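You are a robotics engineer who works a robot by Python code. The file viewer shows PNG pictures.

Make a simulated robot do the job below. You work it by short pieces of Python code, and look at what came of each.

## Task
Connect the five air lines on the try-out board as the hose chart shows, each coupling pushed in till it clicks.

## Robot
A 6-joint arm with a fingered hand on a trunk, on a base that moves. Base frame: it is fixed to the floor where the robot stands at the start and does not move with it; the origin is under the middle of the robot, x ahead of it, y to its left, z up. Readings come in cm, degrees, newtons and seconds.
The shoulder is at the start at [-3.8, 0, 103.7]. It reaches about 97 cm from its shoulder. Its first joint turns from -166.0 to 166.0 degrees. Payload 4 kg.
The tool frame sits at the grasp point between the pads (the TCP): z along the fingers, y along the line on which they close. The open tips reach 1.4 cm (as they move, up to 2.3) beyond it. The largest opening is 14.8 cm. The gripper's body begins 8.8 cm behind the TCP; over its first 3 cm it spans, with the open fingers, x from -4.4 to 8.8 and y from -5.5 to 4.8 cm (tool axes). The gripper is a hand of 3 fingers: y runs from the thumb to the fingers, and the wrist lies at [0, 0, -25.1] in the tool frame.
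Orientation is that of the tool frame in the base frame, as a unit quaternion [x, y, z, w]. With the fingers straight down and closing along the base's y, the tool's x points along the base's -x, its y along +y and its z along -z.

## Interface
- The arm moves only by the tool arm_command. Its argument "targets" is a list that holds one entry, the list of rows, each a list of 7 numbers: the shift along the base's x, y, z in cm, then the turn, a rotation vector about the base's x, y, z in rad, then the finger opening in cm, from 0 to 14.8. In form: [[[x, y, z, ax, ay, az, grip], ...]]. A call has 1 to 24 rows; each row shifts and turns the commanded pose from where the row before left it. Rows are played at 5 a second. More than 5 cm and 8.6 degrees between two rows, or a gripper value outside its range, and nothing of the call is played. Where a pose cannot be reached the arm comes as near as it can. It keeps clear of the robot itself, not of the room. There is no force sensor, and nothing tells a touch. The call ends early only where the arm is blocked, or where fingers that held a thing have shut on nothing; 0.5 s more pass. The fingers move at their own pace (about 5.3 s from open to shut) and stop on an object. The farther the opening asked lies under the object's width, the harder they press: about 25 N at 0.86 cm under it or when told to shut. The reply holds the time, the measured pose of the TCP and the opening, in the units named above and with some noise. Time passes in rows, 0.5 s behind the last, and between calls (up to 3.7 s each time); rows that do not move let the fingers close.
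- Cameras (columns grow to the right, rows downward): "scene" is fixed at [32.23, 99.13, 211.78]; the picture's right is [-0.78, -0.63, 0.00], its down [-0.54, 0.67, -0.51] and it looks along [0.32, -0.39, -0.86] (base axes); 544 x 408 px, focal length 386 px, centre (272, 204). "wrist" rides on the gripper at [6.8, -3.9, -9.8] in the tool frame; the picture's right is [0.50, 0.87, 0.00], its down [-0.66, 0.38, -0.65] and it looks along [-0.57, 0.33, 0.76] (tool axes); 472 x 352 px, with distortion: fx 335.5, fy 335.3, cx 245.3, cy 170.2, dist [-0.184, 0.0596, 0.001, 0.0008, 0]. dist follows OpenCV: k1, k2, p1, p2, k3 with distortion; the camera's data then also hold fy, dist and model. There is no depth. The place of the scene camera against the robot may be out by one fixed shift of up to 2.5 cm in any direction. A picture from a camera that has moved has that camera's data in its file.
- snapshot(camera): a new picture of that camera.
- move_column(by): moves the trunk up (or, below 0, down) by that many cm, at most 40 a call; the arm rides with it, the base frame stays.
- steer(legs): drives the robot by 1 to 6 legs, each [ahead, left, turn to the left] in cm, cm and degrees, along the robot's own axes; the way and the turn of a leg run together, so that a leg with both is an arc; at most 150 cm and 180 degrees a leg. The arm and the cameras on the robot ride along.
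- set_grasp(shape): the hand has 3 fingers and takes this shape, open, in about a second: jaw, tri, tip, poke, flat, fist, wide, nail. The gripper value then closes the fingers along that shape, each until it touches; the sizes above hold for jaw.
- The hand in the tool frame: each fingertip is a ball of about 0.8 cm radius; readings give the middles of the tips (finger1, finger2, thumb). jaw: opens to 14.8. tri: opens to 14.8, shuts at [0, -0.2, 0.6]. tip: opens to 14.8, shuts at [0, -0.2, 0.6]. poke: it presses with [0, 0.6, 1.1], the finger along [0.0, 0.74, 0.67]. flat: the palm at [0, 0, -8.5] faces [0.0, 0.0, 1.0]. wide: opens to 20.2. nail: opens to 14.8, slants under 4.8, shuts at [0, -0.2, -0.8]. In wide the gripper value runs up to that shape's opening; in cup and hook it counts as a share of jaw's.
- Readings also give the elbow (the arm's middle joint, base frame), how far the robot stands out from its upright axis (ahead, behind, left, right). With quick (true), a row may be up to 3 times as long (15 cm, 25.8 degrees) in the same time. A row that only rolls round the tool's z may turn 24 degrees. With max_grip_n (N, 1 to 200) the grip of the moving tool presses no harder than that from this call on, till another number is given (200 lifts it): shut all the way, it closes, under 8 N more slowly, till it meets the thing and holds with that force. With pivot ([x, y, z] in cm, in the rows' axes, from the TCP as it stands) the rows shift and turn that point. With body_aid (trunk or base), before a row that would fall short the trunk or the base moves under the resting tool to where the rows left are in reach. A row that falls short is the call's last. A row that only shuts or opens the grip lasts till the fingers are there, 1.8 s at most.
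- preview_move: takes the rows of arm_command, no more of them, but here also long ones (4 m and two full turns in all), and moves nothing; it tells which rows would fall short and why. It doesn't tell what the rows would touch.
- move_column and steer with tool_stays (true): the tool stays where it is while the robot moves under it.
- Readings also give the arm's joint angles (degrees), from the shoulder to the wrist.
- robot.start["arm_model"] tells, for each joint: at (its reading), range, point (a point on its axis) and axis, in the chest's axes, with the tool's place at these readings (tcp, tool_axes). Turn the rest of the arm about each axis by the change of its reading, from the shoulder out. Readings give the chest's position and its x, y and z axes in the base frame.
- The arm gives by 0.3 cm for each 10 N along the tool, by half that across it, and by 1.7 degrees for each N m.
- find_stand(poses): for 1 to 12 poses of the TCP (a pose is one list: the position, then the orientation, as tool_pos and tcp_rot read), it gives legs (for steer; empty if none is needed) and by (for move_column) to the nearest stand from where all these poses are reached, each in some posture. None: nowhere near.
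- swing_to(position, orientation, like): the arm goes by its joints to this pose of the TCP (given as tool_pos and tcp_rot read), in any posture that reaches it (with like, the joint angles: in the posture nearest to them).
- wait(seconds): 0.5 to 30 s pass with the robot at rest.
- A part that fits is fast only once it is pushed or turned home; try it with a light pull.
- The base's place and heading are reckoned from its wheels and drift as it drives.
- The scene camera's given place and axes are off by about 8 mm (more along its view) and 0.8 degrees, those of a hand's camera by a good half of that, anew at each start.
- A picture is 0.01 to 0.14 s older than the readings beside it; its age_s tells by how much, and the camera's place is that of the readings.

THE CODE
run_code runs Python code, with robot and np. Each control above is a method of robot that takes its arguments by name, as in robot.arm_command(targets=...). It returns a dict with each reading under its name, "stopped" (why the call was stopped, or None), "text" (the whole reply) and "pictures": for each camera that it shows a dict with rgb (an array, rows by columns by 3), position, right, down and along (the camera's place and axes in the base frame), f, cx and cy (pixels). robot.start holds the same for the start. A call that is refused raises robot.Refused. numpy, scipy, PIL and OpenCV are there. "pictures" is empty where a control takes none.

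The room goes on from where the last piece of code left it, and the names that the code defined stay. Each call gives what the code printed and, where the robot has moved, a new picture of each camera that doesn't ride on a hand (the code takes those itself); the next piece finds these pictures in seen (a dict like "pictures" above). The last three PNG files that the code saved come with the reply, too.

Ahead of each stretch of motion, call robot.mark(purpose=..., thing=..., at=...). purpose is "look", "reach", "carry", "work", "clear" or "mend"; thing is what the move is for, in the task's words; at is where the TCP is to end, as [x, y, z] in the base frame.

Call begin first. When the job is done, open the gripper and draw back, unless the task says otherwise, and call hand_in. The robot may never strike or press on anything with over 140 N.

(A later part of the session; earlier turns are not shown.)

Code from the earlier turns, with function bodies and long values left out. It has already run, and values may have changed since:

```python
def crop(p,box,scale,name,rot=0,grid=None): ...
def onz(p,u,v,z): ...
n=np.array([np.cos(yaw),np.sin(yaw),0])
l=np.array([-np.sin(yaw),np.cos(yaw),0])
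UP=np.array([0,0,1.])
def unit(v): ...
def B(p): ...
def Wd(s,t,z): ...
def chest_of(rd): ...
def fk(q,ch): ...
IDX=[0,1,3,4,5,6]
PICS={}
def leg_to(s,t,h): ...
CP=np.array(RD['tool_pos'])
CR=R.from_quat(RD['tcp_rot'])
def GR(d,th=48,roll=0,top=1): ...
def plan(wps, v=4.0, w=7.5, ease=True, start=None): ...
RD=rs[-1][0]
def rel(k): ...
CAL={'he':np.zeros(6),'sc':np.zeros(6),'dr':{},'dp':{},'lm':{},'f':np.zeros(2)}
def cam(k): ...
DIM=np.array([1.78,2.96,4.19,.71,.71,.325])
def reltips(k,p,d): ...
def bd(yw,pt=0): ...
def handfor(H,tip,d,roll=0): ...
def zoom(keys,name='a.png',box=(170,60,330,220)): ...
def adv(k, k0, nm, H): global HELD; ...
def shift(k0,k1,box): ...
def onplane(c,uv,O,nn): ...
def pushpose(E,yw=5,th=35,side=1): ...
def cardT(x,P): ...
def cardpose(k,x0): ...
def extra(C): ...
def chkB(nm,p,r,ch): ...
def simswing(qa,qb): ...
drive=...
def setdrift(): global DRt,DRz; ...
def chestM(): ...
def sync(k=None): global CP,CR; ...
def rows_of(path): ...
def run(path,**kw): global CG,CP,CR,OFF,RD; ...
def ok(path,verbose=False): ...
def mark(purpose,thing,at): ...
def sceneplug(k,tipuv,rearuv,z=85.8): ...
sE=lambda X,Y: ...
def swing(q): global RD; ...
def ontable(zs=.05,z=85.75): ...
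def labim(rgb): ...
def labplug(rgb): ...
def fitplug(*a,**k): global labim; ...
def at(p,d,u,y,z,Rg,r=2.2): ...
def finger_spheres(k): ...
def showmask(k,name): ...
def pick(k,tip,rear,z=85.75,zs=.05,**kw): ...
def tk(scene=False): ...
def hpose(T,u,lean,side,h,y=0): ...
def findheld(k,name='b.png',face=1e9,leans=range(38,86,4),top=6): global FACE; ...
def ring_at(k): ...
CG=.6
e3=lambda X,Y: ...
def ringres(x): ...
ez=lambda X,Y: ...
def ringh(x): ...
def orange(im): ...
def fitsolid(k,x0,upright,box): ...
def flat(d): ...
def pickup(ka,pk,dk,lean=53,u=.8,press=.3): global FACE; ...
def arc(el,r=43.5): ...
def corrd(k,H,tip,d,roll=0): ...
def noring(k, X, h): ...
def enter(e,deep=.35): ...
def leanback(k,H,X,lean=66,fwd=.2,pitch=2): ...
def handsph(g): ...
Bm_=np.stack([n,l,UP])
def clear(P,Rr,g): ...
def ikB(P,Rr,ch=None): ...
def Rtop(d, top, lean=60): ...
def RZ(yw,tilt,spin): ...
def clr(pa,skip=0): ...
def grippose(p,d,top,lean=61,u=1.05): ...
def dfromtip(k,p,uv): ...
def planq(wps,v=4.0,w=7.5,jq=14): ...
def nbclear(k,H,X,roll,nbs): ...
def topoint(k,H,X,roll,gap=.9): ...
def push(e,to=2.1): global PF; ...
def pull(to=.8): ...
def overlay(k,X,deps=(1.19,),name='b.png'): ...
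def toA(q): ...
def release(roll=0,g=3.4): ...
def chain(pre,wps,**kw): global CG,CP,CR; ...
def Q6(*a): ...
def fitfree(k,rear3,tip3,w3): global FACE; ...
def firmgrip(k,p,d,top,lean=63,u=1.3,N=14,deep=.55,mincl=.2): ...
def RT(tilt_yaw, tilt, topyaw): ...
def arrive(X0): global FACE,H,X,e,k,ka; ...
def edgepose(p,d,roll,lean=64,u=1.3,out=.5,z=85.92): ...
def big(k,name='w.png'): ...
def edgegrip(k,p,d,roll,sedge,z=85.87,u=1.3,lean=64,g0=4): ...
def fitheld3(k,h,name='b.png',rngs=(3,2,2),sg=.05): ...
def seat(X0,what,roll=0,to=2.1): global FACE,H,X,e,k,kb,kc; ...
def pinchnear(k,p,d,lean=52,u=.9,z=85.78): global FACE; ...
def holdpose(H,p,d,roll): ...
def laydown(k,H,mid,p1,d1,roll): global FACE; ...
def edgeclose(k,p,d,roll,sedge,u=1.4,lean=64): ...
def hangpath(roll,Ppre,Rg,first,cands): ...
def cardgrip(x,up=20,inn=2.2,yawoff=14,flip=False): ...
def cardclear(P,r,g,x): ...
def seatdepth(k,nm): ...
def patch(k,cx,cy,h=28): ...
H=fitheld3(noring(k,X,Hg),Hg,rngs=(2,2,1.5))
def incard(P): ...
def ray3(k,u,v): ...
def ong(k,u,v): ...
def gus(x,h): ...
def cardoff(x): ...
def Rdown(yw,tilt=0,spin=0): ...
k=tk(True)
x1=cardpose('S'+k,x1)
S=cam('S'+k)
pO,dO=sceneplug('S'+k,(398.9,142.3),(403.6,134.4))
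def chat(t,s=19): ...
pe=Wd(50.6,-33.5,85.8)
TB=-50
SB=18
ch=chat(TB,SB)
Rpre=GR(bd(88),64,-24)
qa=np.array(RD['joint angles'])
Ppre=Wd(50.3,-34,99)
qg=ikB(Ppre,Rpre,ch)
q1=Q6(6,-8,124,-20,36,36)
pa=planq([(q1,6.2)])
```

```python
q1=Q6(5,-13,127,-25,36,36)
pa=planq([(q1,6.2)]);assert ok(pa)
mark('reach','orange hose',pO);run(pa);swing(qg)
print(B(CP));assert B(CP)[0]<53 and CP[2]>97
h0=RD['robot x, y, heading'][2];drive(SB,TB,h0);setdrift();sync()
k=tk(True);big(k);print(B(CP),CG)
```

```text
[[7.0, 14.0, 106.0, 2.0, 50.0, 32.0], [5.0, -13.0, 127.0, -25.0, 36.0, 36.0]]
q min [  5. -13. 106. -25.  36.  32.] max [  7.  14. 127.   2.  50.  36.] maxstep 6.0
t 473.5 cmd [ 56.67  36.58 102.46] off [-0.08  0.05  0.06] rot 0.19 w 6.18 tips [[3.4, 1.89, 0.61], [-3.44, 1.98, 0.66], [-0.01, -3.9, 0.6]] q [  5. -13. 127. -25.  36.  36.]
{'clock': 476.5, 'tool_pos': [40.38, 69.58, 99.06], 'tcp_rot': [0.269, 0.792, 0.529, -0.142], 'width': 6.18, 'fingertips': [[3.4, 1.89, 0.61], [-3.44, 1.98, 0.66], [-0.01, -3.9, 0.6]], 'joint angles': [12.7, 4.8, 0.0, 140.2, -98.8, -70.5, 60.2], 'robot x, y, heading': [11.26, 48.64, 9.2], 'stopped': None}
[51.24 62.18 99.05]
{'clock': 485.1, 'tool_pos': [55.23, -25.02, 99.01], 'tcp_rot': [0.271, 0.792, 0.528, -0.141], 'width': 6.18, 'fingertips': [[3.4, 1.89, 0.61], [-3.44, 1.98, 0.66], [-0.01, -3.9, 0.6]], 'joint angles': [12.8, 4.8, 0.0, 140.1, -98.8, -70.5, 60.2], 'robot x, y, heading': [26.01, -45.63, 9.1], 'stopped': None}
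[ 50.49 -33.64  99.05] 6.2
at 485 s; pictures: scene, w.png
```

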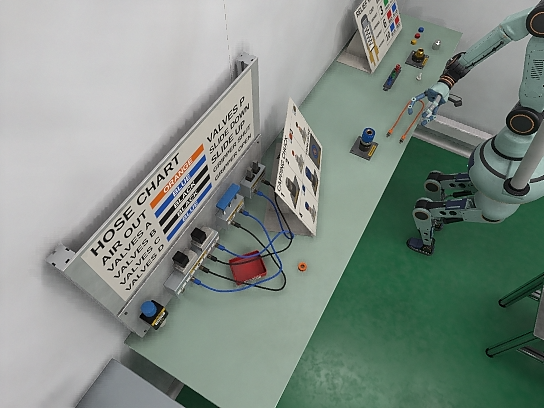

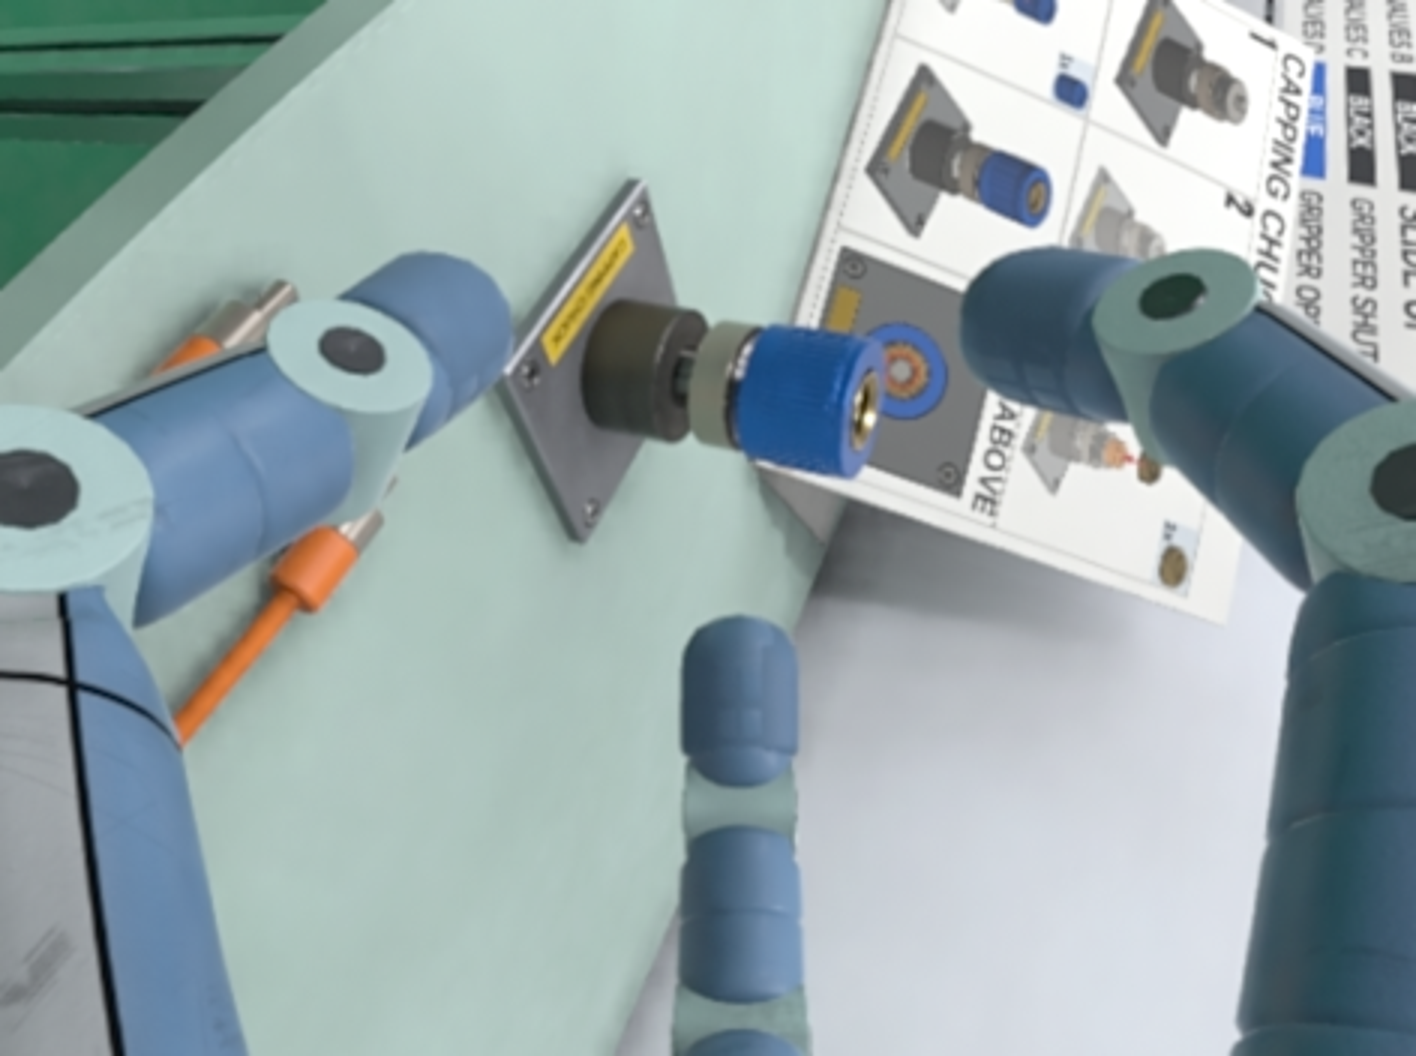

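```python
c=cam(k)
def o3(k,u,v,z): return onz(cam(k),(u-1)/3,(v-1)/3,z)
print('tip',B(o3(k,289,287,85.8)),'rear2',B(o3(k,297,590,85.8)),'edge',B(o3(k,2,368,85.1)),B(o3(k,200,175,85.1)),B(o3(k,393,2,85.1)))
print(sceneplug('S'+k,(385.9,135.9),(390.6,128.6)))
print('chuck plate',B(o3(k,503,378,85.7)),B(o3(k,585,540,85.7)),B(o3(k,640,180,85.7)))
```

```text
tip [ 53.2  -29.08  85.8 ] rear2 [ 58.92 -33.59  85.8 ] edge [ 50.1  -34.69  85.1 ] [ 50.21 -29.04  85.1 ] [ 50.28 -21.92  85.1 ]
rear [ 59.29 -34.25  85.8 ] yaw 86.45385498305933 len 4.95199468845208
(array([ 64.04, -24.22,  85.8 ]), array([-0.1 ,  0.99, -0.  ]))
chuck plate [ 61.02 -24.43  85.7 ] [ 69.76 -24.33  85.7 ] [ 60.93 -14.65  85.7 ]
at 485 s; pictures: none, as the robot has not moved
```

```python
pO=Wd(53.0,-33.3,85.8);dO=bd(87)
Rg=GR(bd(90),64,-28);P1=Wd(51.1,-32.0,89.3)-Rg.apply([0,0,.57])
print((np.array(RD['fingertips'])@Rg.as_matrix().T+P1)@Bm_.T)
pa=plan([(P1,Rg,None)],v=2.5);assert ok(pa);run(pa)
k=tk();big(k)
```

```text
[[ 49.41 -30.26  92.34]
 [ 54.99 -32.79  89.3 ]
 [ 48.95 -32.83  86.15]]
q min [ 10.   5. 140. -99. -70.  37.] max [ 13.  23. 141. -90. -69.  60.] maxstep 5.0
t 487.5 cmd [ 50.98 -32.51  89.52] off [-0.18 -0.12 -0.1 ] rot 0.20 w 6.18 tips [[3.4, 1.89, 0.61], [-3.44, 1.98, 0.66], [-0.01, -3.9, 0.6]] q [ 10.  23. 140. -90. -69.  37.]
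at 487 s; pictures: scene, w.png
```

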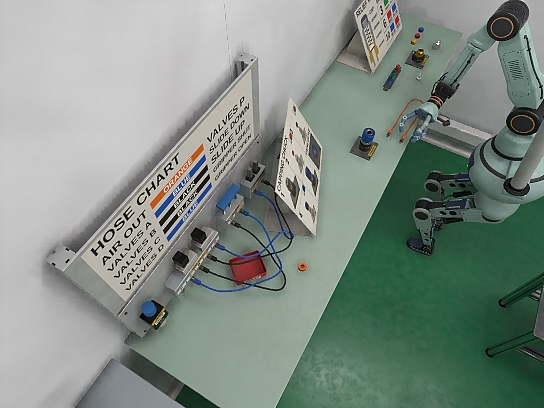

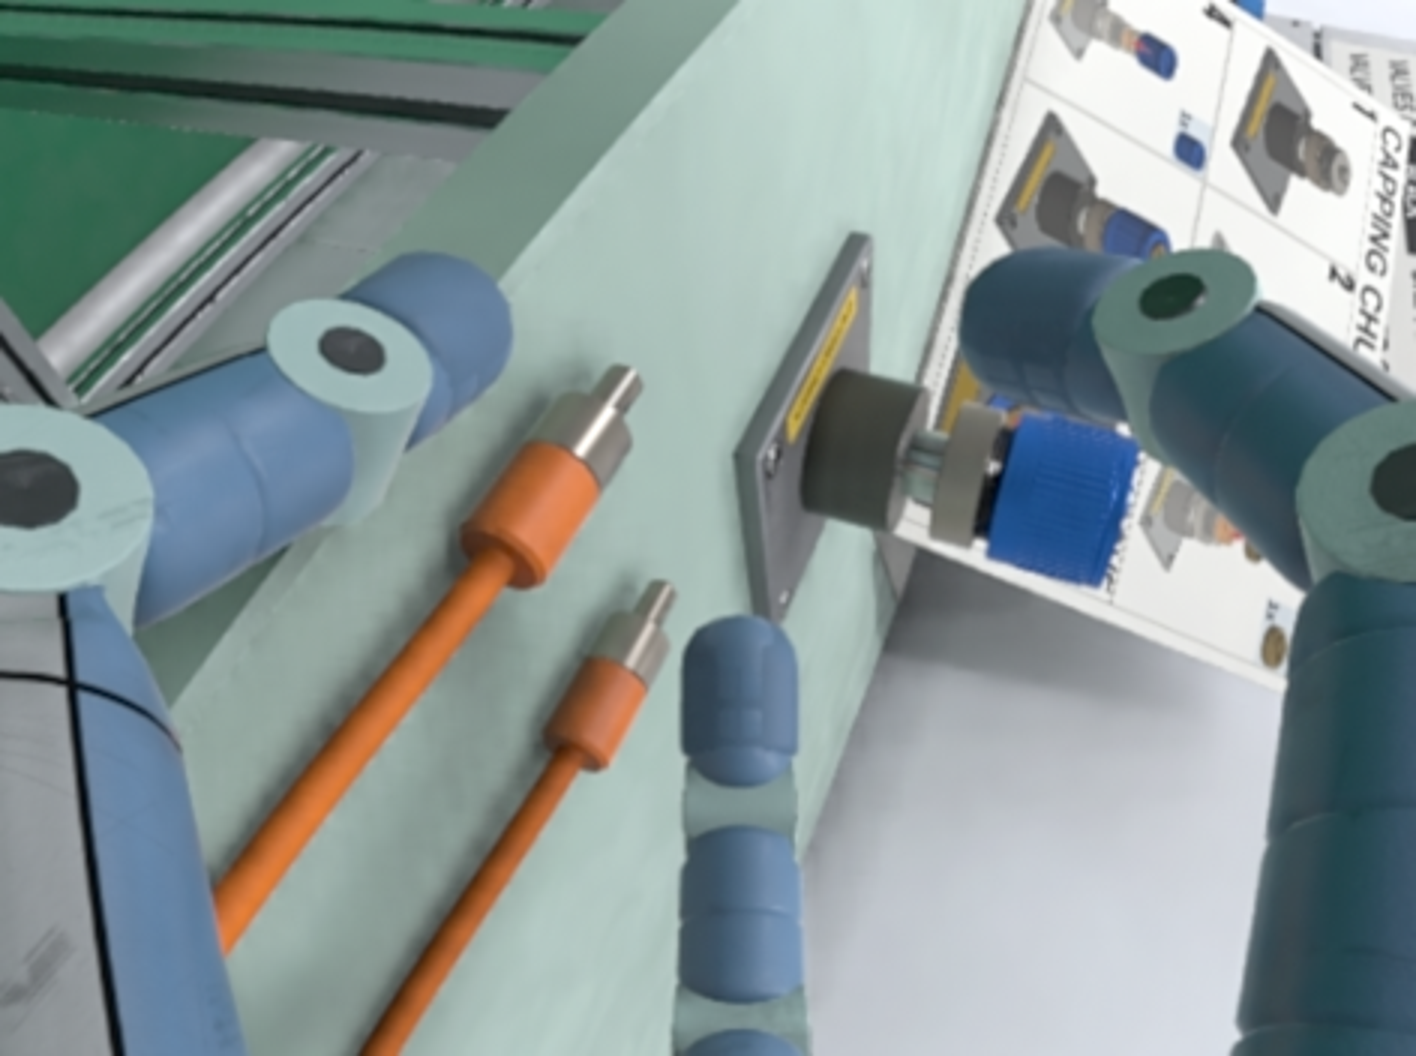

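```python
p,d=fitfree(k,(502,557),(626,378),100);reltips(k,p,d)
zt=p[2]-.71
for z in(zt,85.1): print('edge',B(o3(k,180,705,z)),B(o3(k,510,268,z)),B(o3(k,738,2,z)))
c=cam(k);print((np.array(RD['fingertips'])@c['Rt'].as_matrix().T+c['P'])@Bm_.T)
kp='w%d'%(int(k[1:])-1)
FACE=1e9;p2,d2=fitplug([kp,k],p,d,rngs=(3,2,2),hose=True,name='a.png')
```

```text
fit rear [ 53.   -33.3   85.67] yaw/pitch [94.17 -0.3 ] sd [0.05 0.04 0.04 0.45 0.32] n [86] med 0.5 []
[ 0.09  1.   -0.01]
tips rel. plug (along,left,up) [[2.56, 4.01, 6.59], [0.56, -1.76, 3.52], [0.0, 4.26, 0.38]]
edge [ 50.1  -37.73  84.96] [ 50.11 -30.31  84.96] [ 50.2  -21.55  84.96]
edge [ 49.95 -37.75  85.1 ] [ 49.96 -30.47  85.1 ] [ 50.05 -21.85  85.1 ]
[[ 49.24 -30.36  92.25]
 [ 54.81 -32.89  89.19]
 [ 48.76 -32.92  86.06]]
fit rear [ 52.93 -33.35  85.72] yaw/pitch [94.27 -0.34] sd [0.03 0.02 0.02 0.42 0.3 ] n [16, 86] med 0.5 []
at 487 s; pictures: c.png, a.png
```

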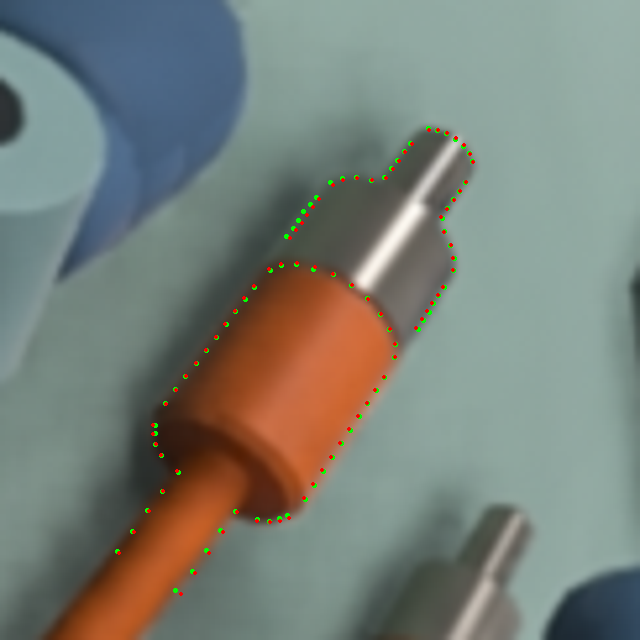

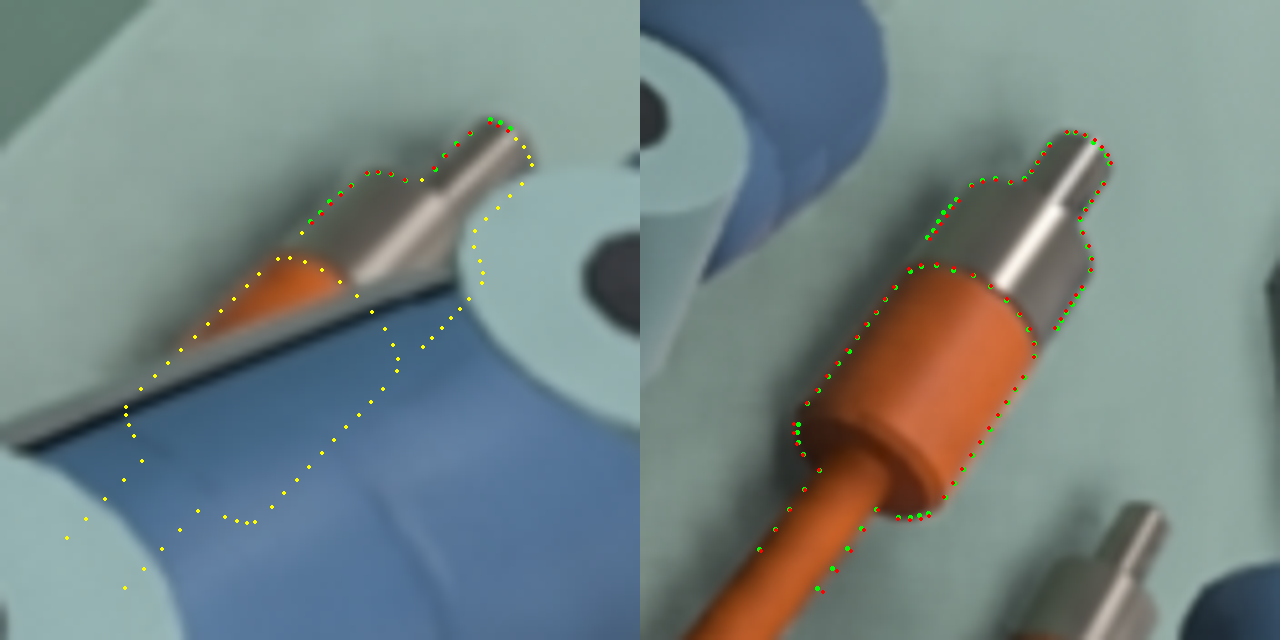

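```python
SEDGE=50.05
P2=CP+.1*n+.3*l-3.22*UP;Q2=P2+CR.apply([0,0,.57])
R3=GR(bd(93),64,-28);Q3=Q2-1.05*n-.15*l;P3=Q3-R3.apply([0,0,.57])
pa=plan([(P2,CR,None)],v=1.3)
sw=plan([(P3,R3,None)],v=.25,w=2,ease=False,start=(P2,CR,6.2));gs=np.linspace(6.2,3.5,len(sw)+1)[1:]
pa+=[(a,b,float(g)) for (a,b,_),g in zip(sw,gs)];print(len(sw),gs);assert ok(pa);run(pa)
k=tk(True);big(k)
```

```text
5 [5.66 5.12 4.58 4.04 3.5 ]
q min [  9.  23. 138. -91. -69.  32.] max [ 10.  29. 140. -88. -69.  37.] maxstep 2.0
t 489.8 cmd [ 50.06 -32.37  86.3 ] off [-0.12 -0.09  0.01] rot 0.22 w 3.79 tips [[1.75, 1.05, 0.32], [-1.8, 1.13, 0.37], [-0.03, -2.41, 0.43]] q [ 10.  29. 138. -91. -69.  32.]
at 490 s; pictures: scene, w.png
```

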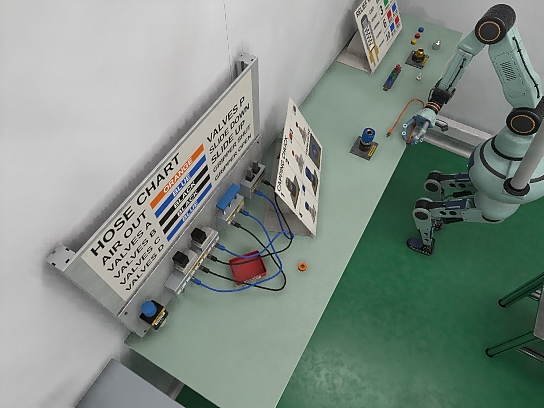

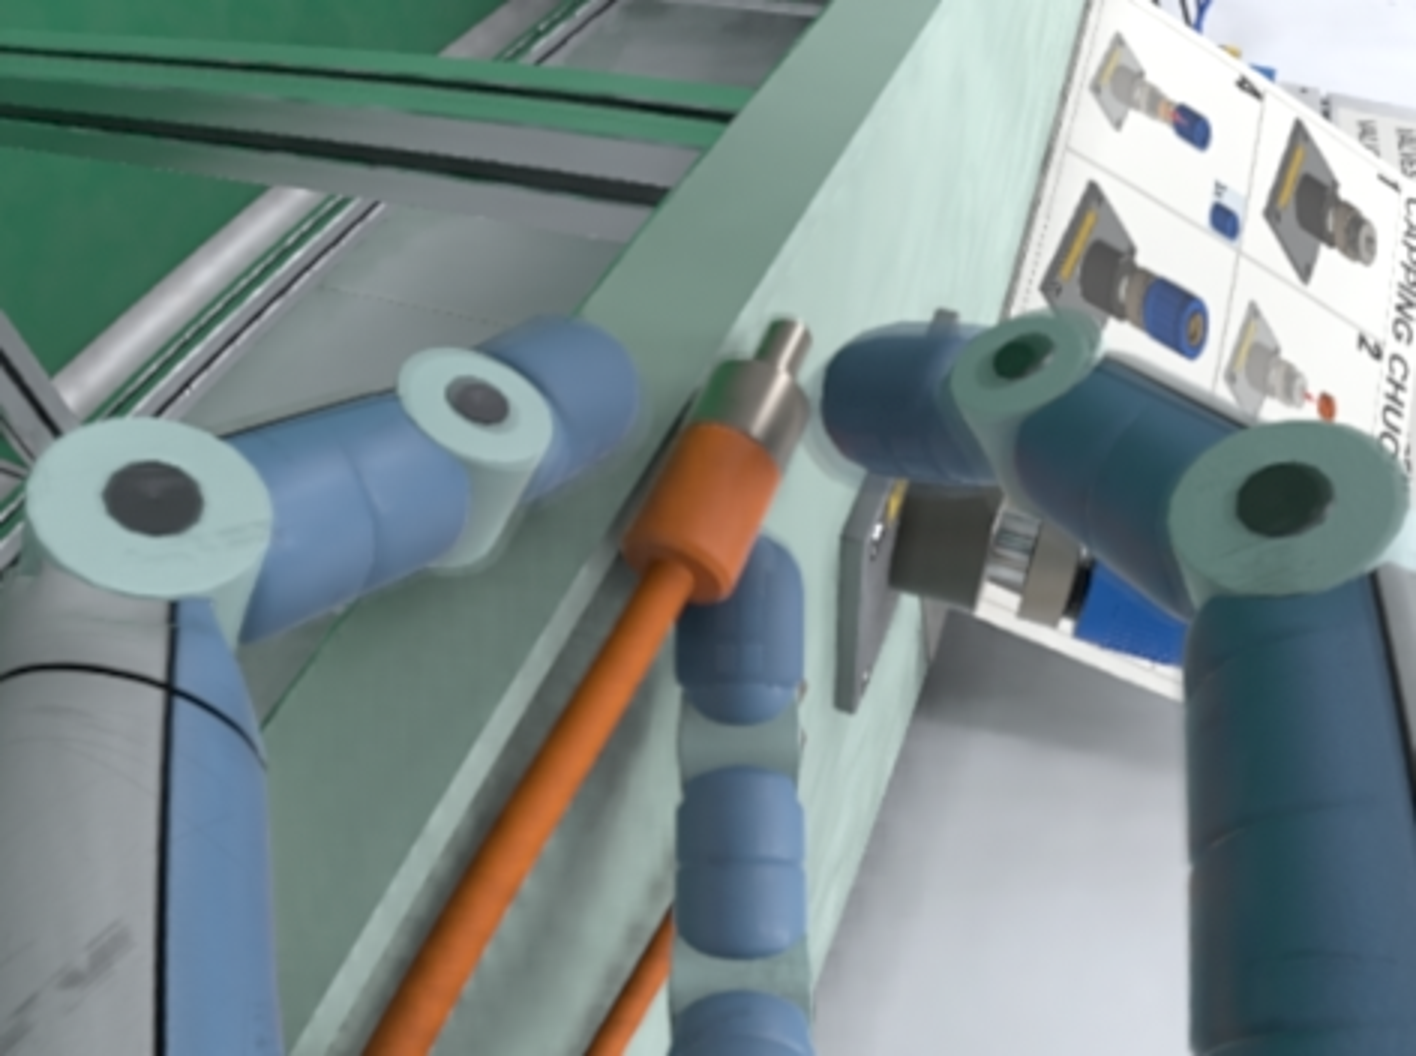

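```python
k=tk();print(PICS[k]['rd']['fingertips'],PICS[k]['rd']['width']);big(k)
p,d=fitfree(k,(677,568),(790,330),115);reltips(k,p,d)
c=cam(k);print((np.array(PICS[k]['rd']['fingertips'])@c['Rt'].as_matrix().T+c['P'])@Bm_.T)
```

```text
[[1.75, 1.05, 0.32], [-1.8, 1.13, 0.37], [-0.03, -2.41, 0.43]] 3.79
fit rear [ 50.55 -33.42  85.77] yaw/pitch [104.1   -0.24] sd [0.04 0.03 0.02 0.41 0.2 ] n [86] med 0.5 []
[-0.08  1.   -0.  ]
tips rel. plug (along,left,up) [[2.2, 1.26, 2.05], [0.83, -1.62, 0.47], [0.9, 1.76, -1.59]]
[[ 49.11 -31.32  87.81]
 [ 52.09 -32.45  86.23]
 [ 48.72 -32.67  84.18]]
at 490 s; pictures: w.png, c.png
```

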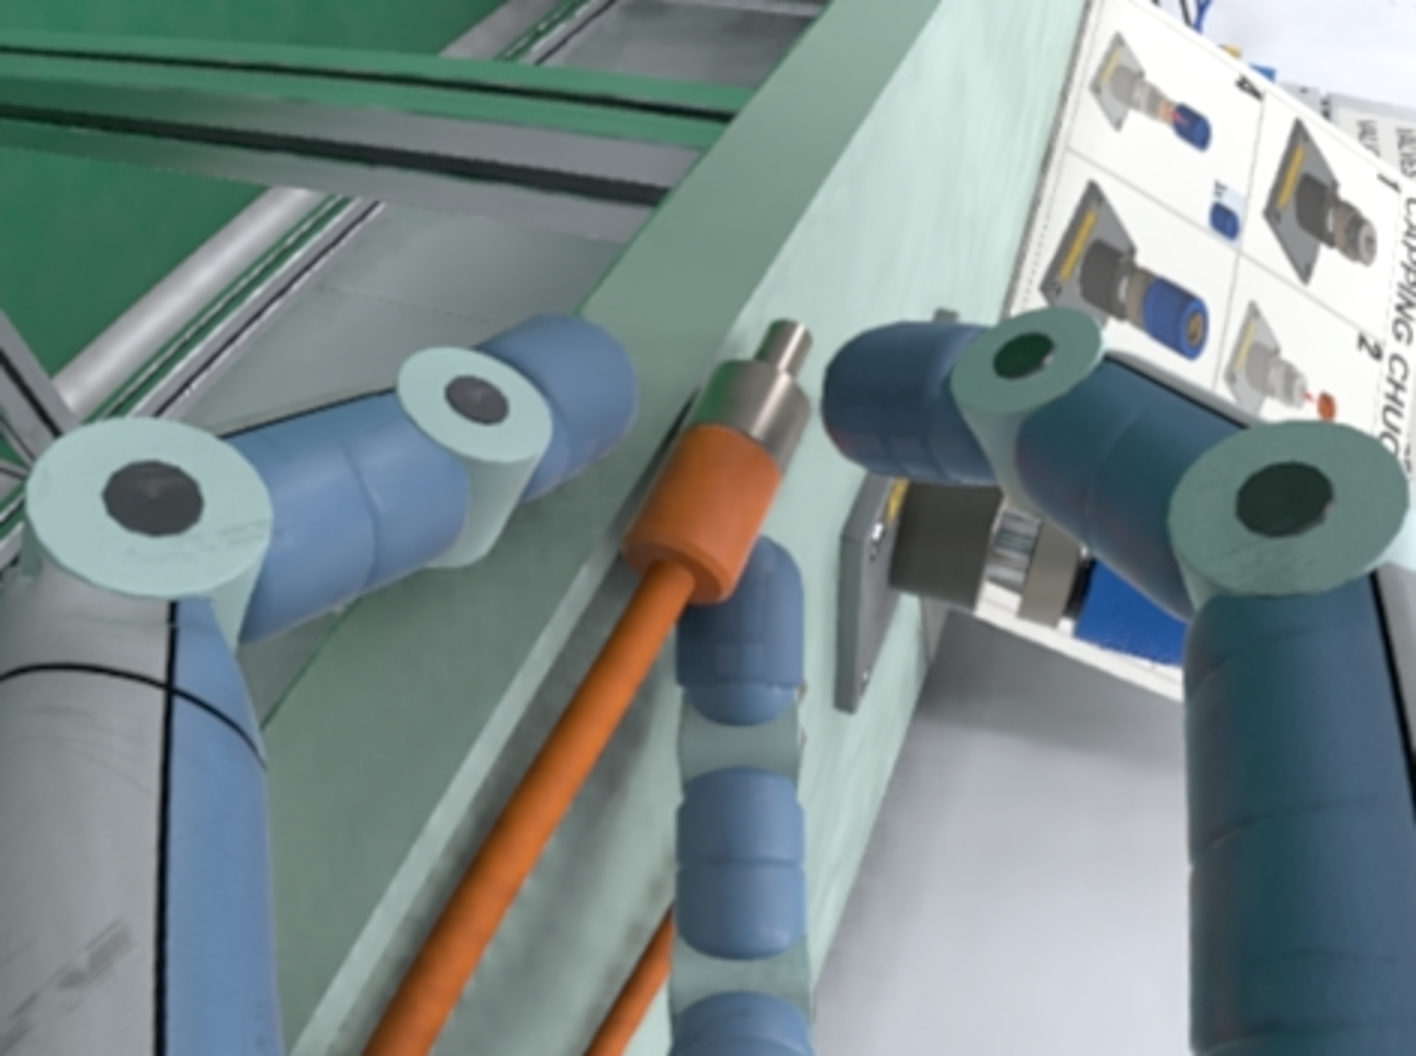

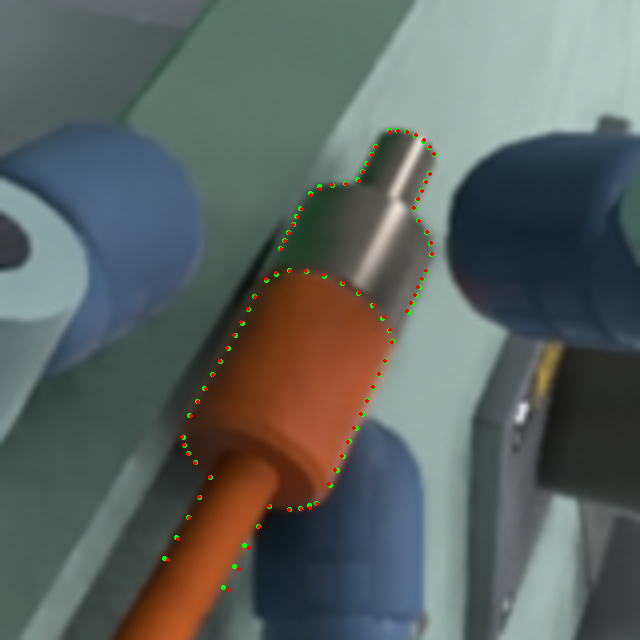

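```python
edgeclose(k,p,d,-28,SEDGE)
k=tk();H0=H;FACE=1e9;H=findheld(k);H=fitheld3(k,H);big(k)
```

```text
move [-0.26 -0.14 -0.13]
q min [ 10.  29. 137. -93. -69.  32.] max [ 10.  29. 138. -91. -69.  33.] maxstep 2.0
t 491.8 cmd [ 49.8  -32.51  86.17] off [-0.17 -0.05 -0.06] rot 0.31 w 2.16 tips [[0.92, 0.66, 0.33], [-1.15, 0.73, 0.34], [0.07, -1.57, 0.38]] q [ 10.  30. 137. -94. -70.  33.]
search [ 0.94 68.55  1.14  0.38  0.06] 1.1398162925316508
fit rear [ 49.75 -33.43  85.78] yaw/pitch [102.06  -4.52] sd [0.04 0.04 0.02 0.44 0.19] n [50] med 0.33 []
tips rel. plug (along,left,up) [[1.53, 0.38, 1.27], [0.91, -1.35, 0.33], [0.93, 0.9, -0.98]]
in hand [-0.48 -0.44 -0.64] [0.31 0.17 0.93] tip [0.82 0.29 3.28] lean 69.2 side 0.3
fit rear [ 49.8  -33.41  85.76] yaw/pitch [102.32  -4.42] sd [0.03 0.03 0.02 0.4  0.2 ] n [51] med 0.49 []
tips rel. plug (along,left,up) [[1.51, 0.42, 1.29], [0.88, -1.32, 0.34], [0.91, 0.93, -0.97]]
in hand [-0.51 -0.42 -0.6 ] [0.31 0.17 0.93] tip [0.8  0.3  3.31]
at 492 s; pictures: scene, b.png, w.png
```

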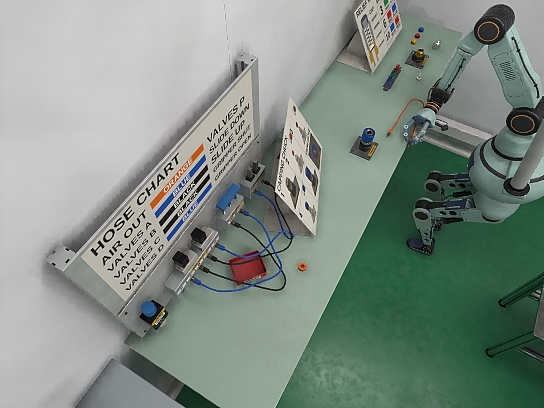

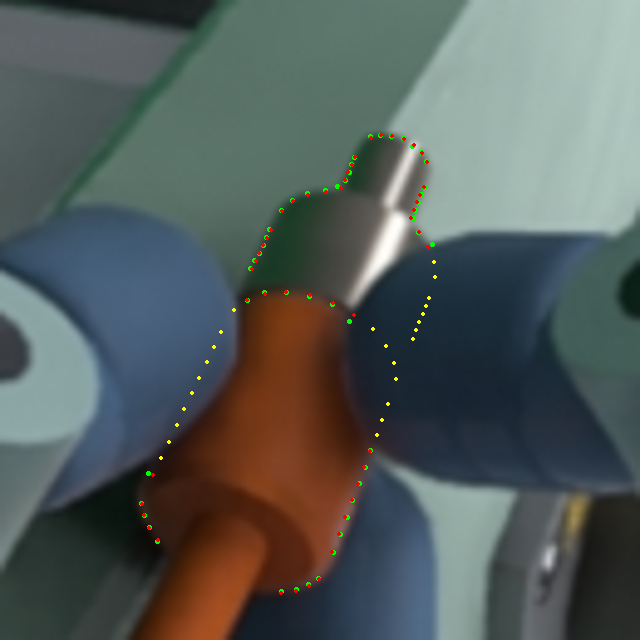

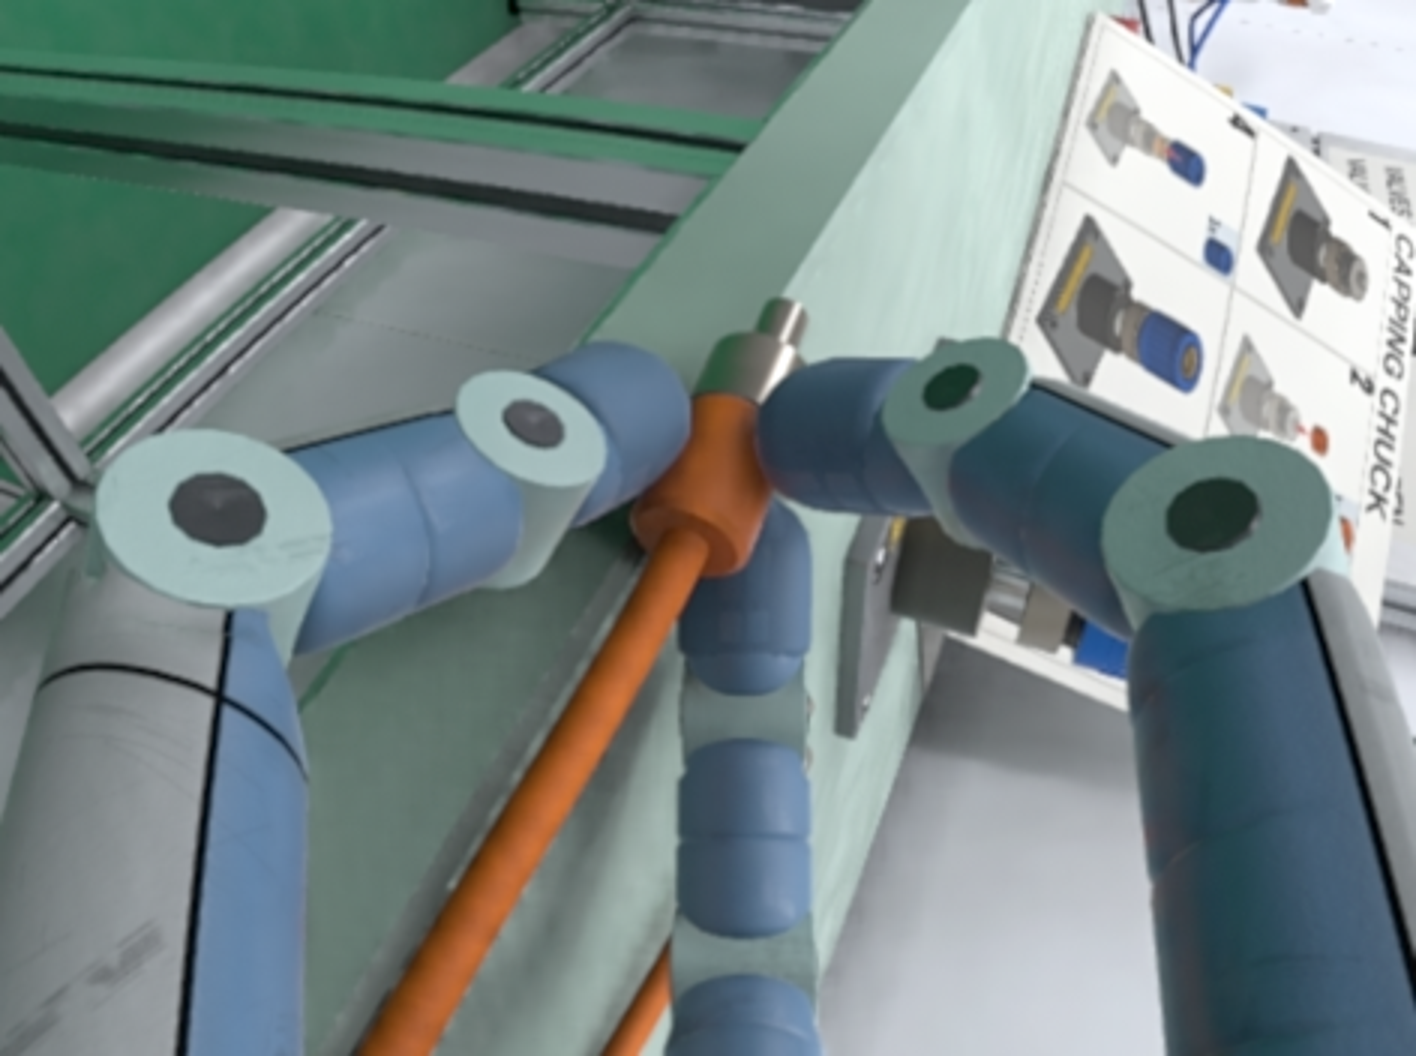

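```python
LE=69
w=[(Wd(49.6,-32.2,89),GR(bd(93,-2),LE,-27),None),(Wd(51.5,-29.5,104),GR(bd(92,8),LE,-20),None),(Wd(54,-24,121),GR(bd(91,22),LE,-8),None),(Wd(54.5,-20.5,131),GR(bd(90,30),LE,0),None)]
pa=plan(w,v=2.8);print(len(pa),ok(pa))
ch=chat(55,15);XP=CAL['lm']['P'];XO=CAL['lm']['OUT'];print(B(XP),B(XO))
print('P',ikB(*handfor(H,XP,n,-30),ch)[IDX].round(0),'OUT',ikB(*handfor(H,XO,n,0),ch)[IDX].round(0))
d0=unit(-.29*n-.95*UP);p0=Wd(45.5,70,74.3)
for tp in(130,140,150,165,180): print(tp,toA(ikB(*grippose(p0,d0,bd(tp),63)[:2],ch))[IDX].round(0))
print(ikB(Wd(47,-17,139),GR(bd(90,33),LE,0))[IDX].round(0))
```

```text
q min [ -7.  -4. 112. -98. -89.  33.] max [ 11.  30. 138. -80. -70. 120.] maxstep 5.0
19 True
[91.33 69.61 94.15] [91.56 80.2  94.14]
P [-20.  39.  89.  50. -42.  -7.] OUT [-26.  41.  82.  52. -33.  18.]
130 [-35.  33. 121. -42.  36.   2.]
140 [-35.  31. 125. -48.  31.  -2.]
150 [-34.  29. 129. -56.  25.  -4.]
165 [-31.  27. 134. -71.  17.  -5.]
180 [-27.  26. 137. -98.   9.   3.]
[-17. -17. 116. -76. -78. 128.]
at 492 s; pictures: scene
```

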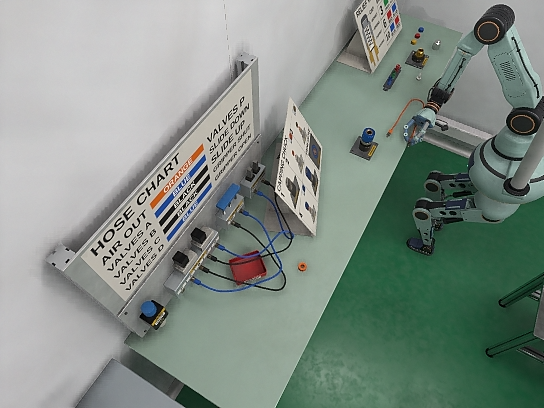

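```python
mark('carry','orange hose to VALVES P',handfor(H,XP-2.8*n+UP,n,-30)[0]);run(pa)
k=tk(True);zoom([k]);crop(cam('S'+k),(340,0,544,200),6,'b.png',grid=20)
```

```text
t 496.1 cmd [ 54.5 -20.5 131. ] off [-0.13  0.12  0.04] rot 0.30 w 2.1 tips [[1.03, 0.49, 0.32], [-1.07, 0.59, 0.31], [0.07, -1.57, 0.38]] q [ -7.  -4. 112. -80. -88. 120.]
at 498 s; pictures: scene, a.png, b.png
```

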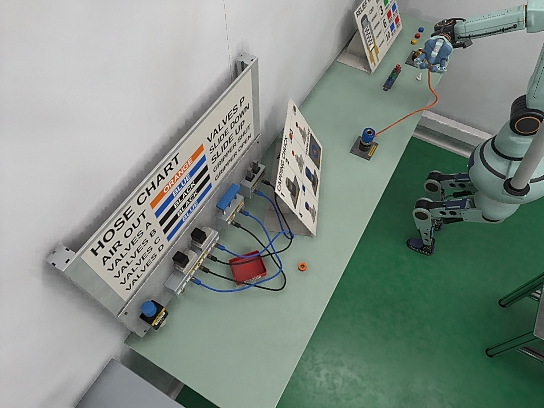

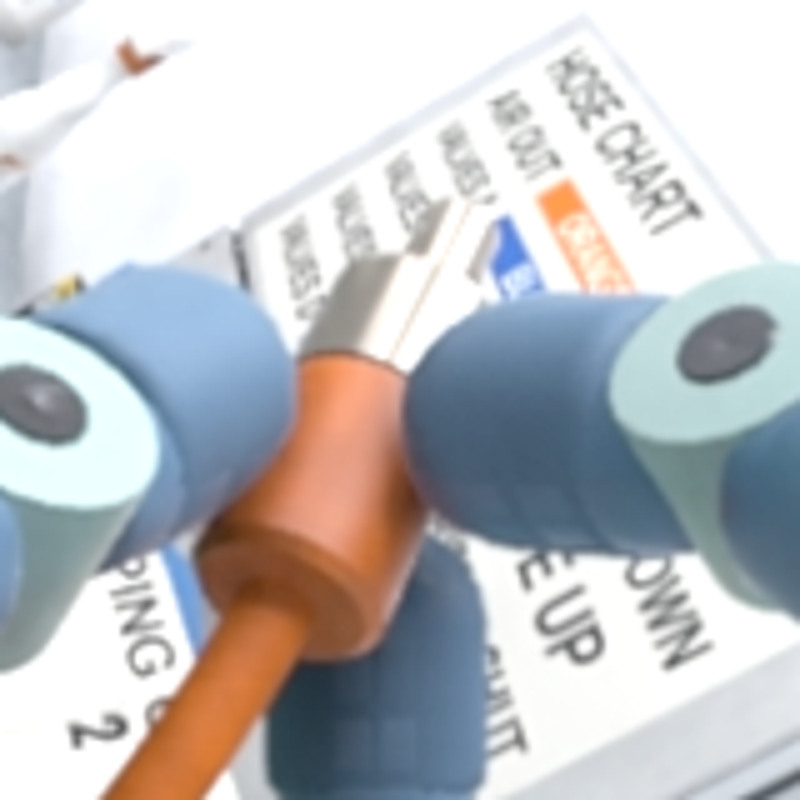

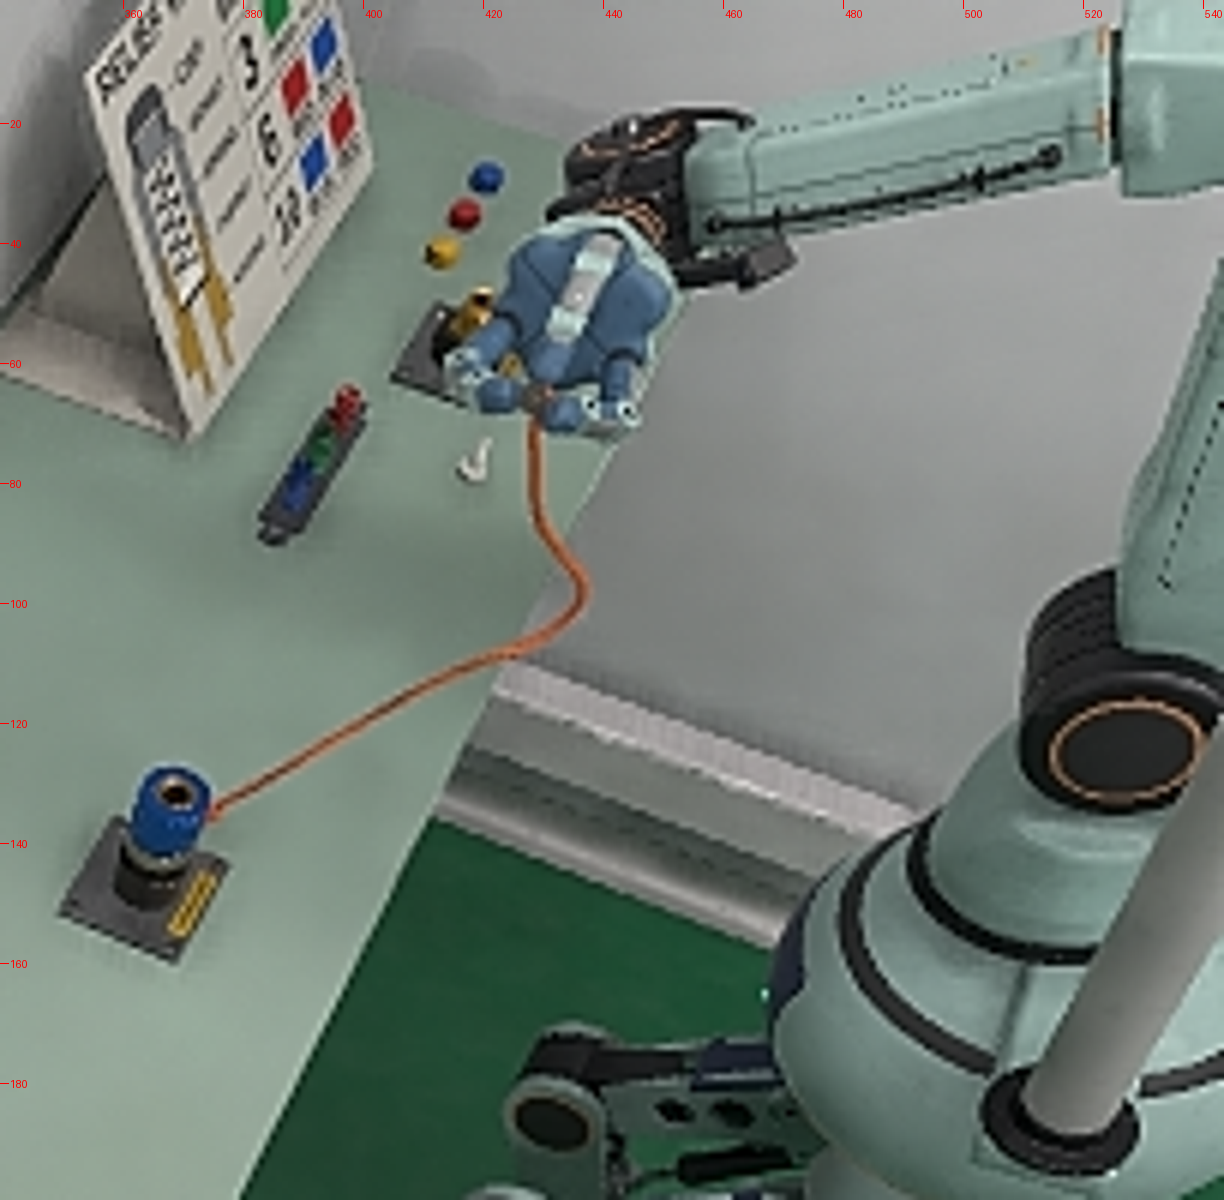

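```python
w=[(Wd(51,-23,134.5),GR(bd(90,31),LE,0),None),(Wd(44,-23,138),GR(bd(80,32),LE,0),None)]
pa=plan(w,v=1.6);assert ok(pa);run(pa)
k=tk(True);zoom([k]);crop(cam('S'+k),(340,0,544,200),6,'b.png',grid=20)
```

```text
q min [ -7. -30. 112. -80. -91. 120.] max [ -3.  -4. 127. -75. -78. 129.] maxstep 4.0
t 503.8 cmd [ 44. -23. 138.] off [-0.09  0.05 -0.02] rot 0.12 w 2.12 tips [[1.03, 0.49, 0.32], [-1.11, 0.59, 0.39], [0.07, -1.57, 0.38]] q [ -6. -30. 127. -75. -78. 129.]
at 505 s; pictures: scene, a.png, b.png
```

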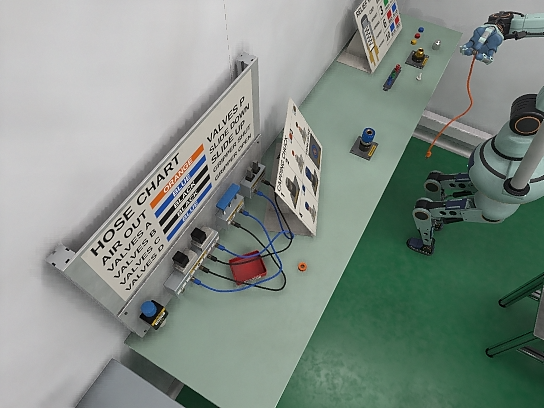

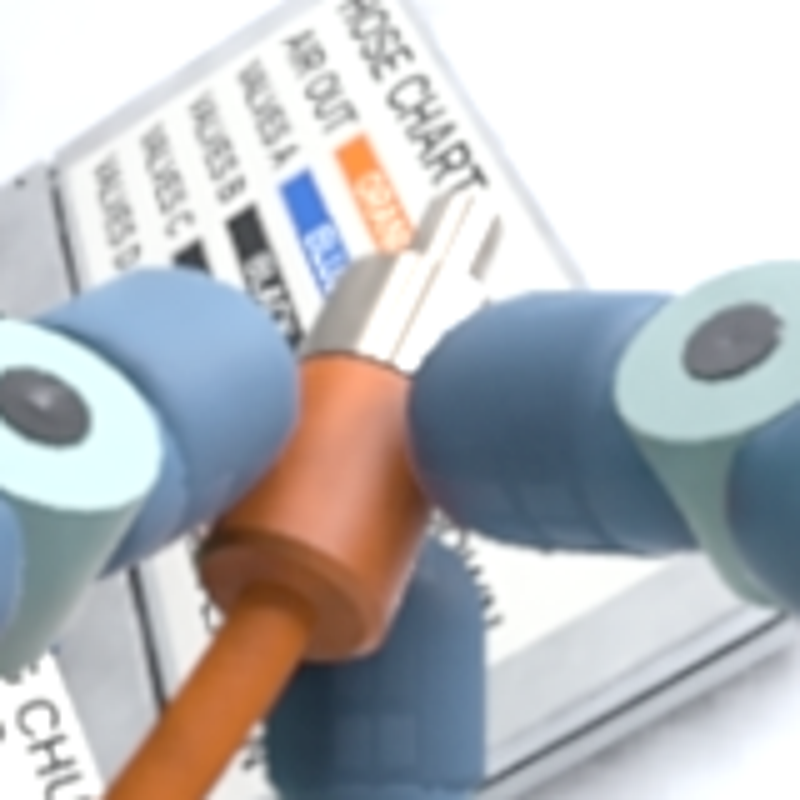

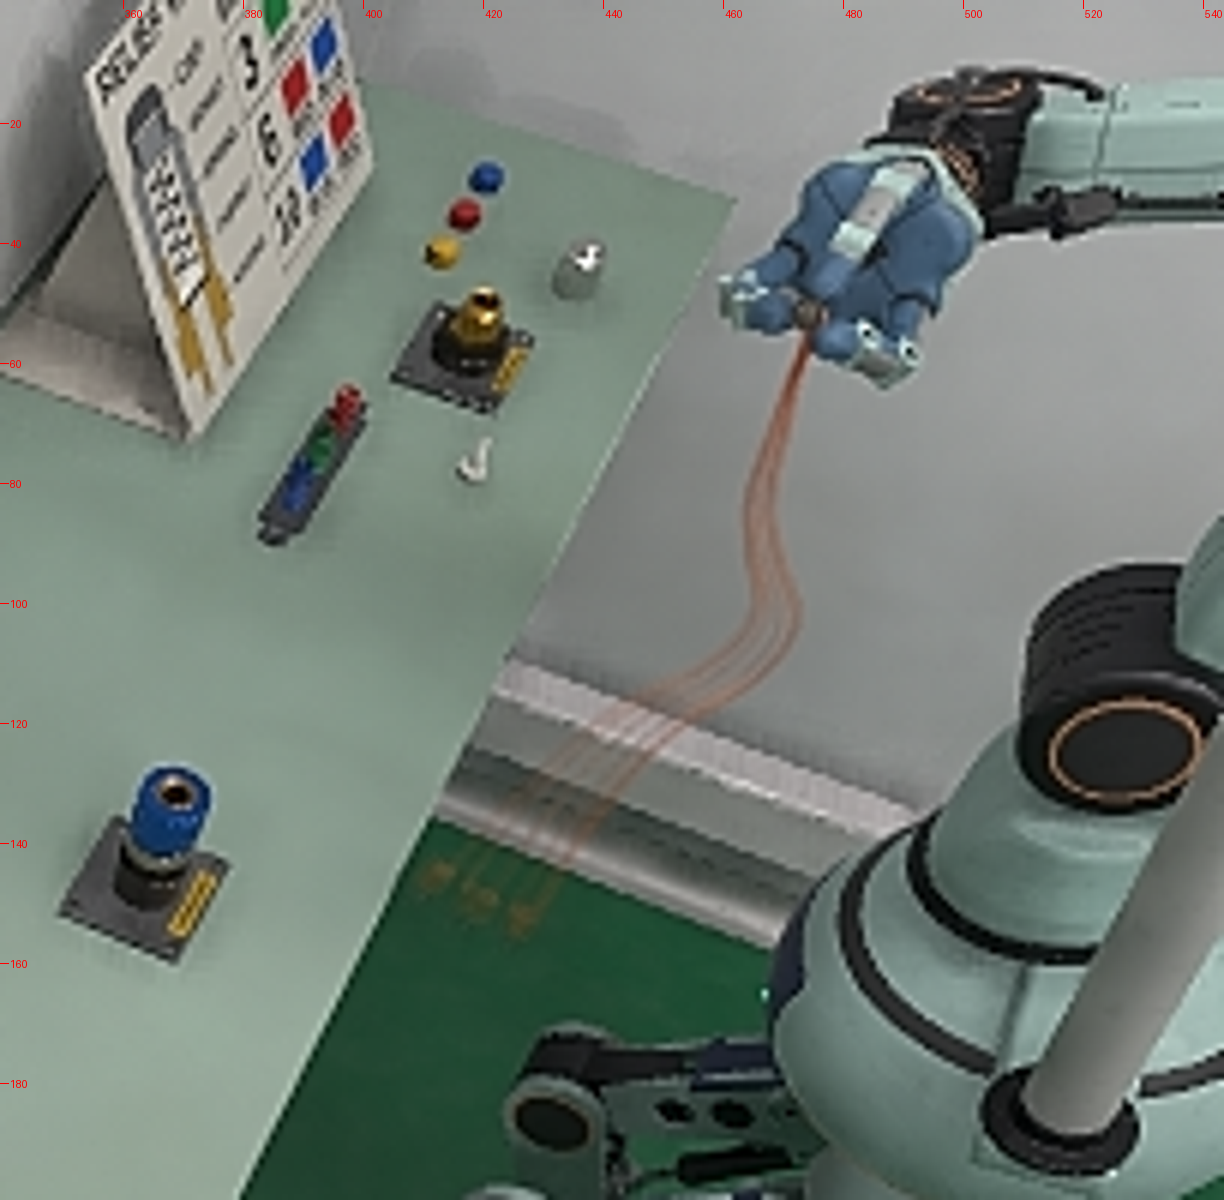

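```python
drive(15,55,9.3);setdrift();sync();print(B(CP))
k=tk(True);big(k);crop(cam('S'+k),(100,190,400,408),4,'b.png',grid=20)
```

```text
{'clock': 518.9, 'tool_pos': [27.06, 87.94, 137.85], 'tcp_rot': [0.322, 0.548, 0.67, -0.383], 'width': 2.11, 'fingertips': [[1.16, 0.51, 0.25], [-1.06, 0.62, 0.26], [0.07, -1.57, 0.38]], 'joint angles': [-6.5, -29.8, 0.0, 127.4, -75.3, -78.2, 128.8], 'robot x, y, heading': [6.14, 57.51, 8.7], 'stopped': None}
[ 41.14  82.44 137.87]
at 520 s; pictures: scene, w.png, b.png
```

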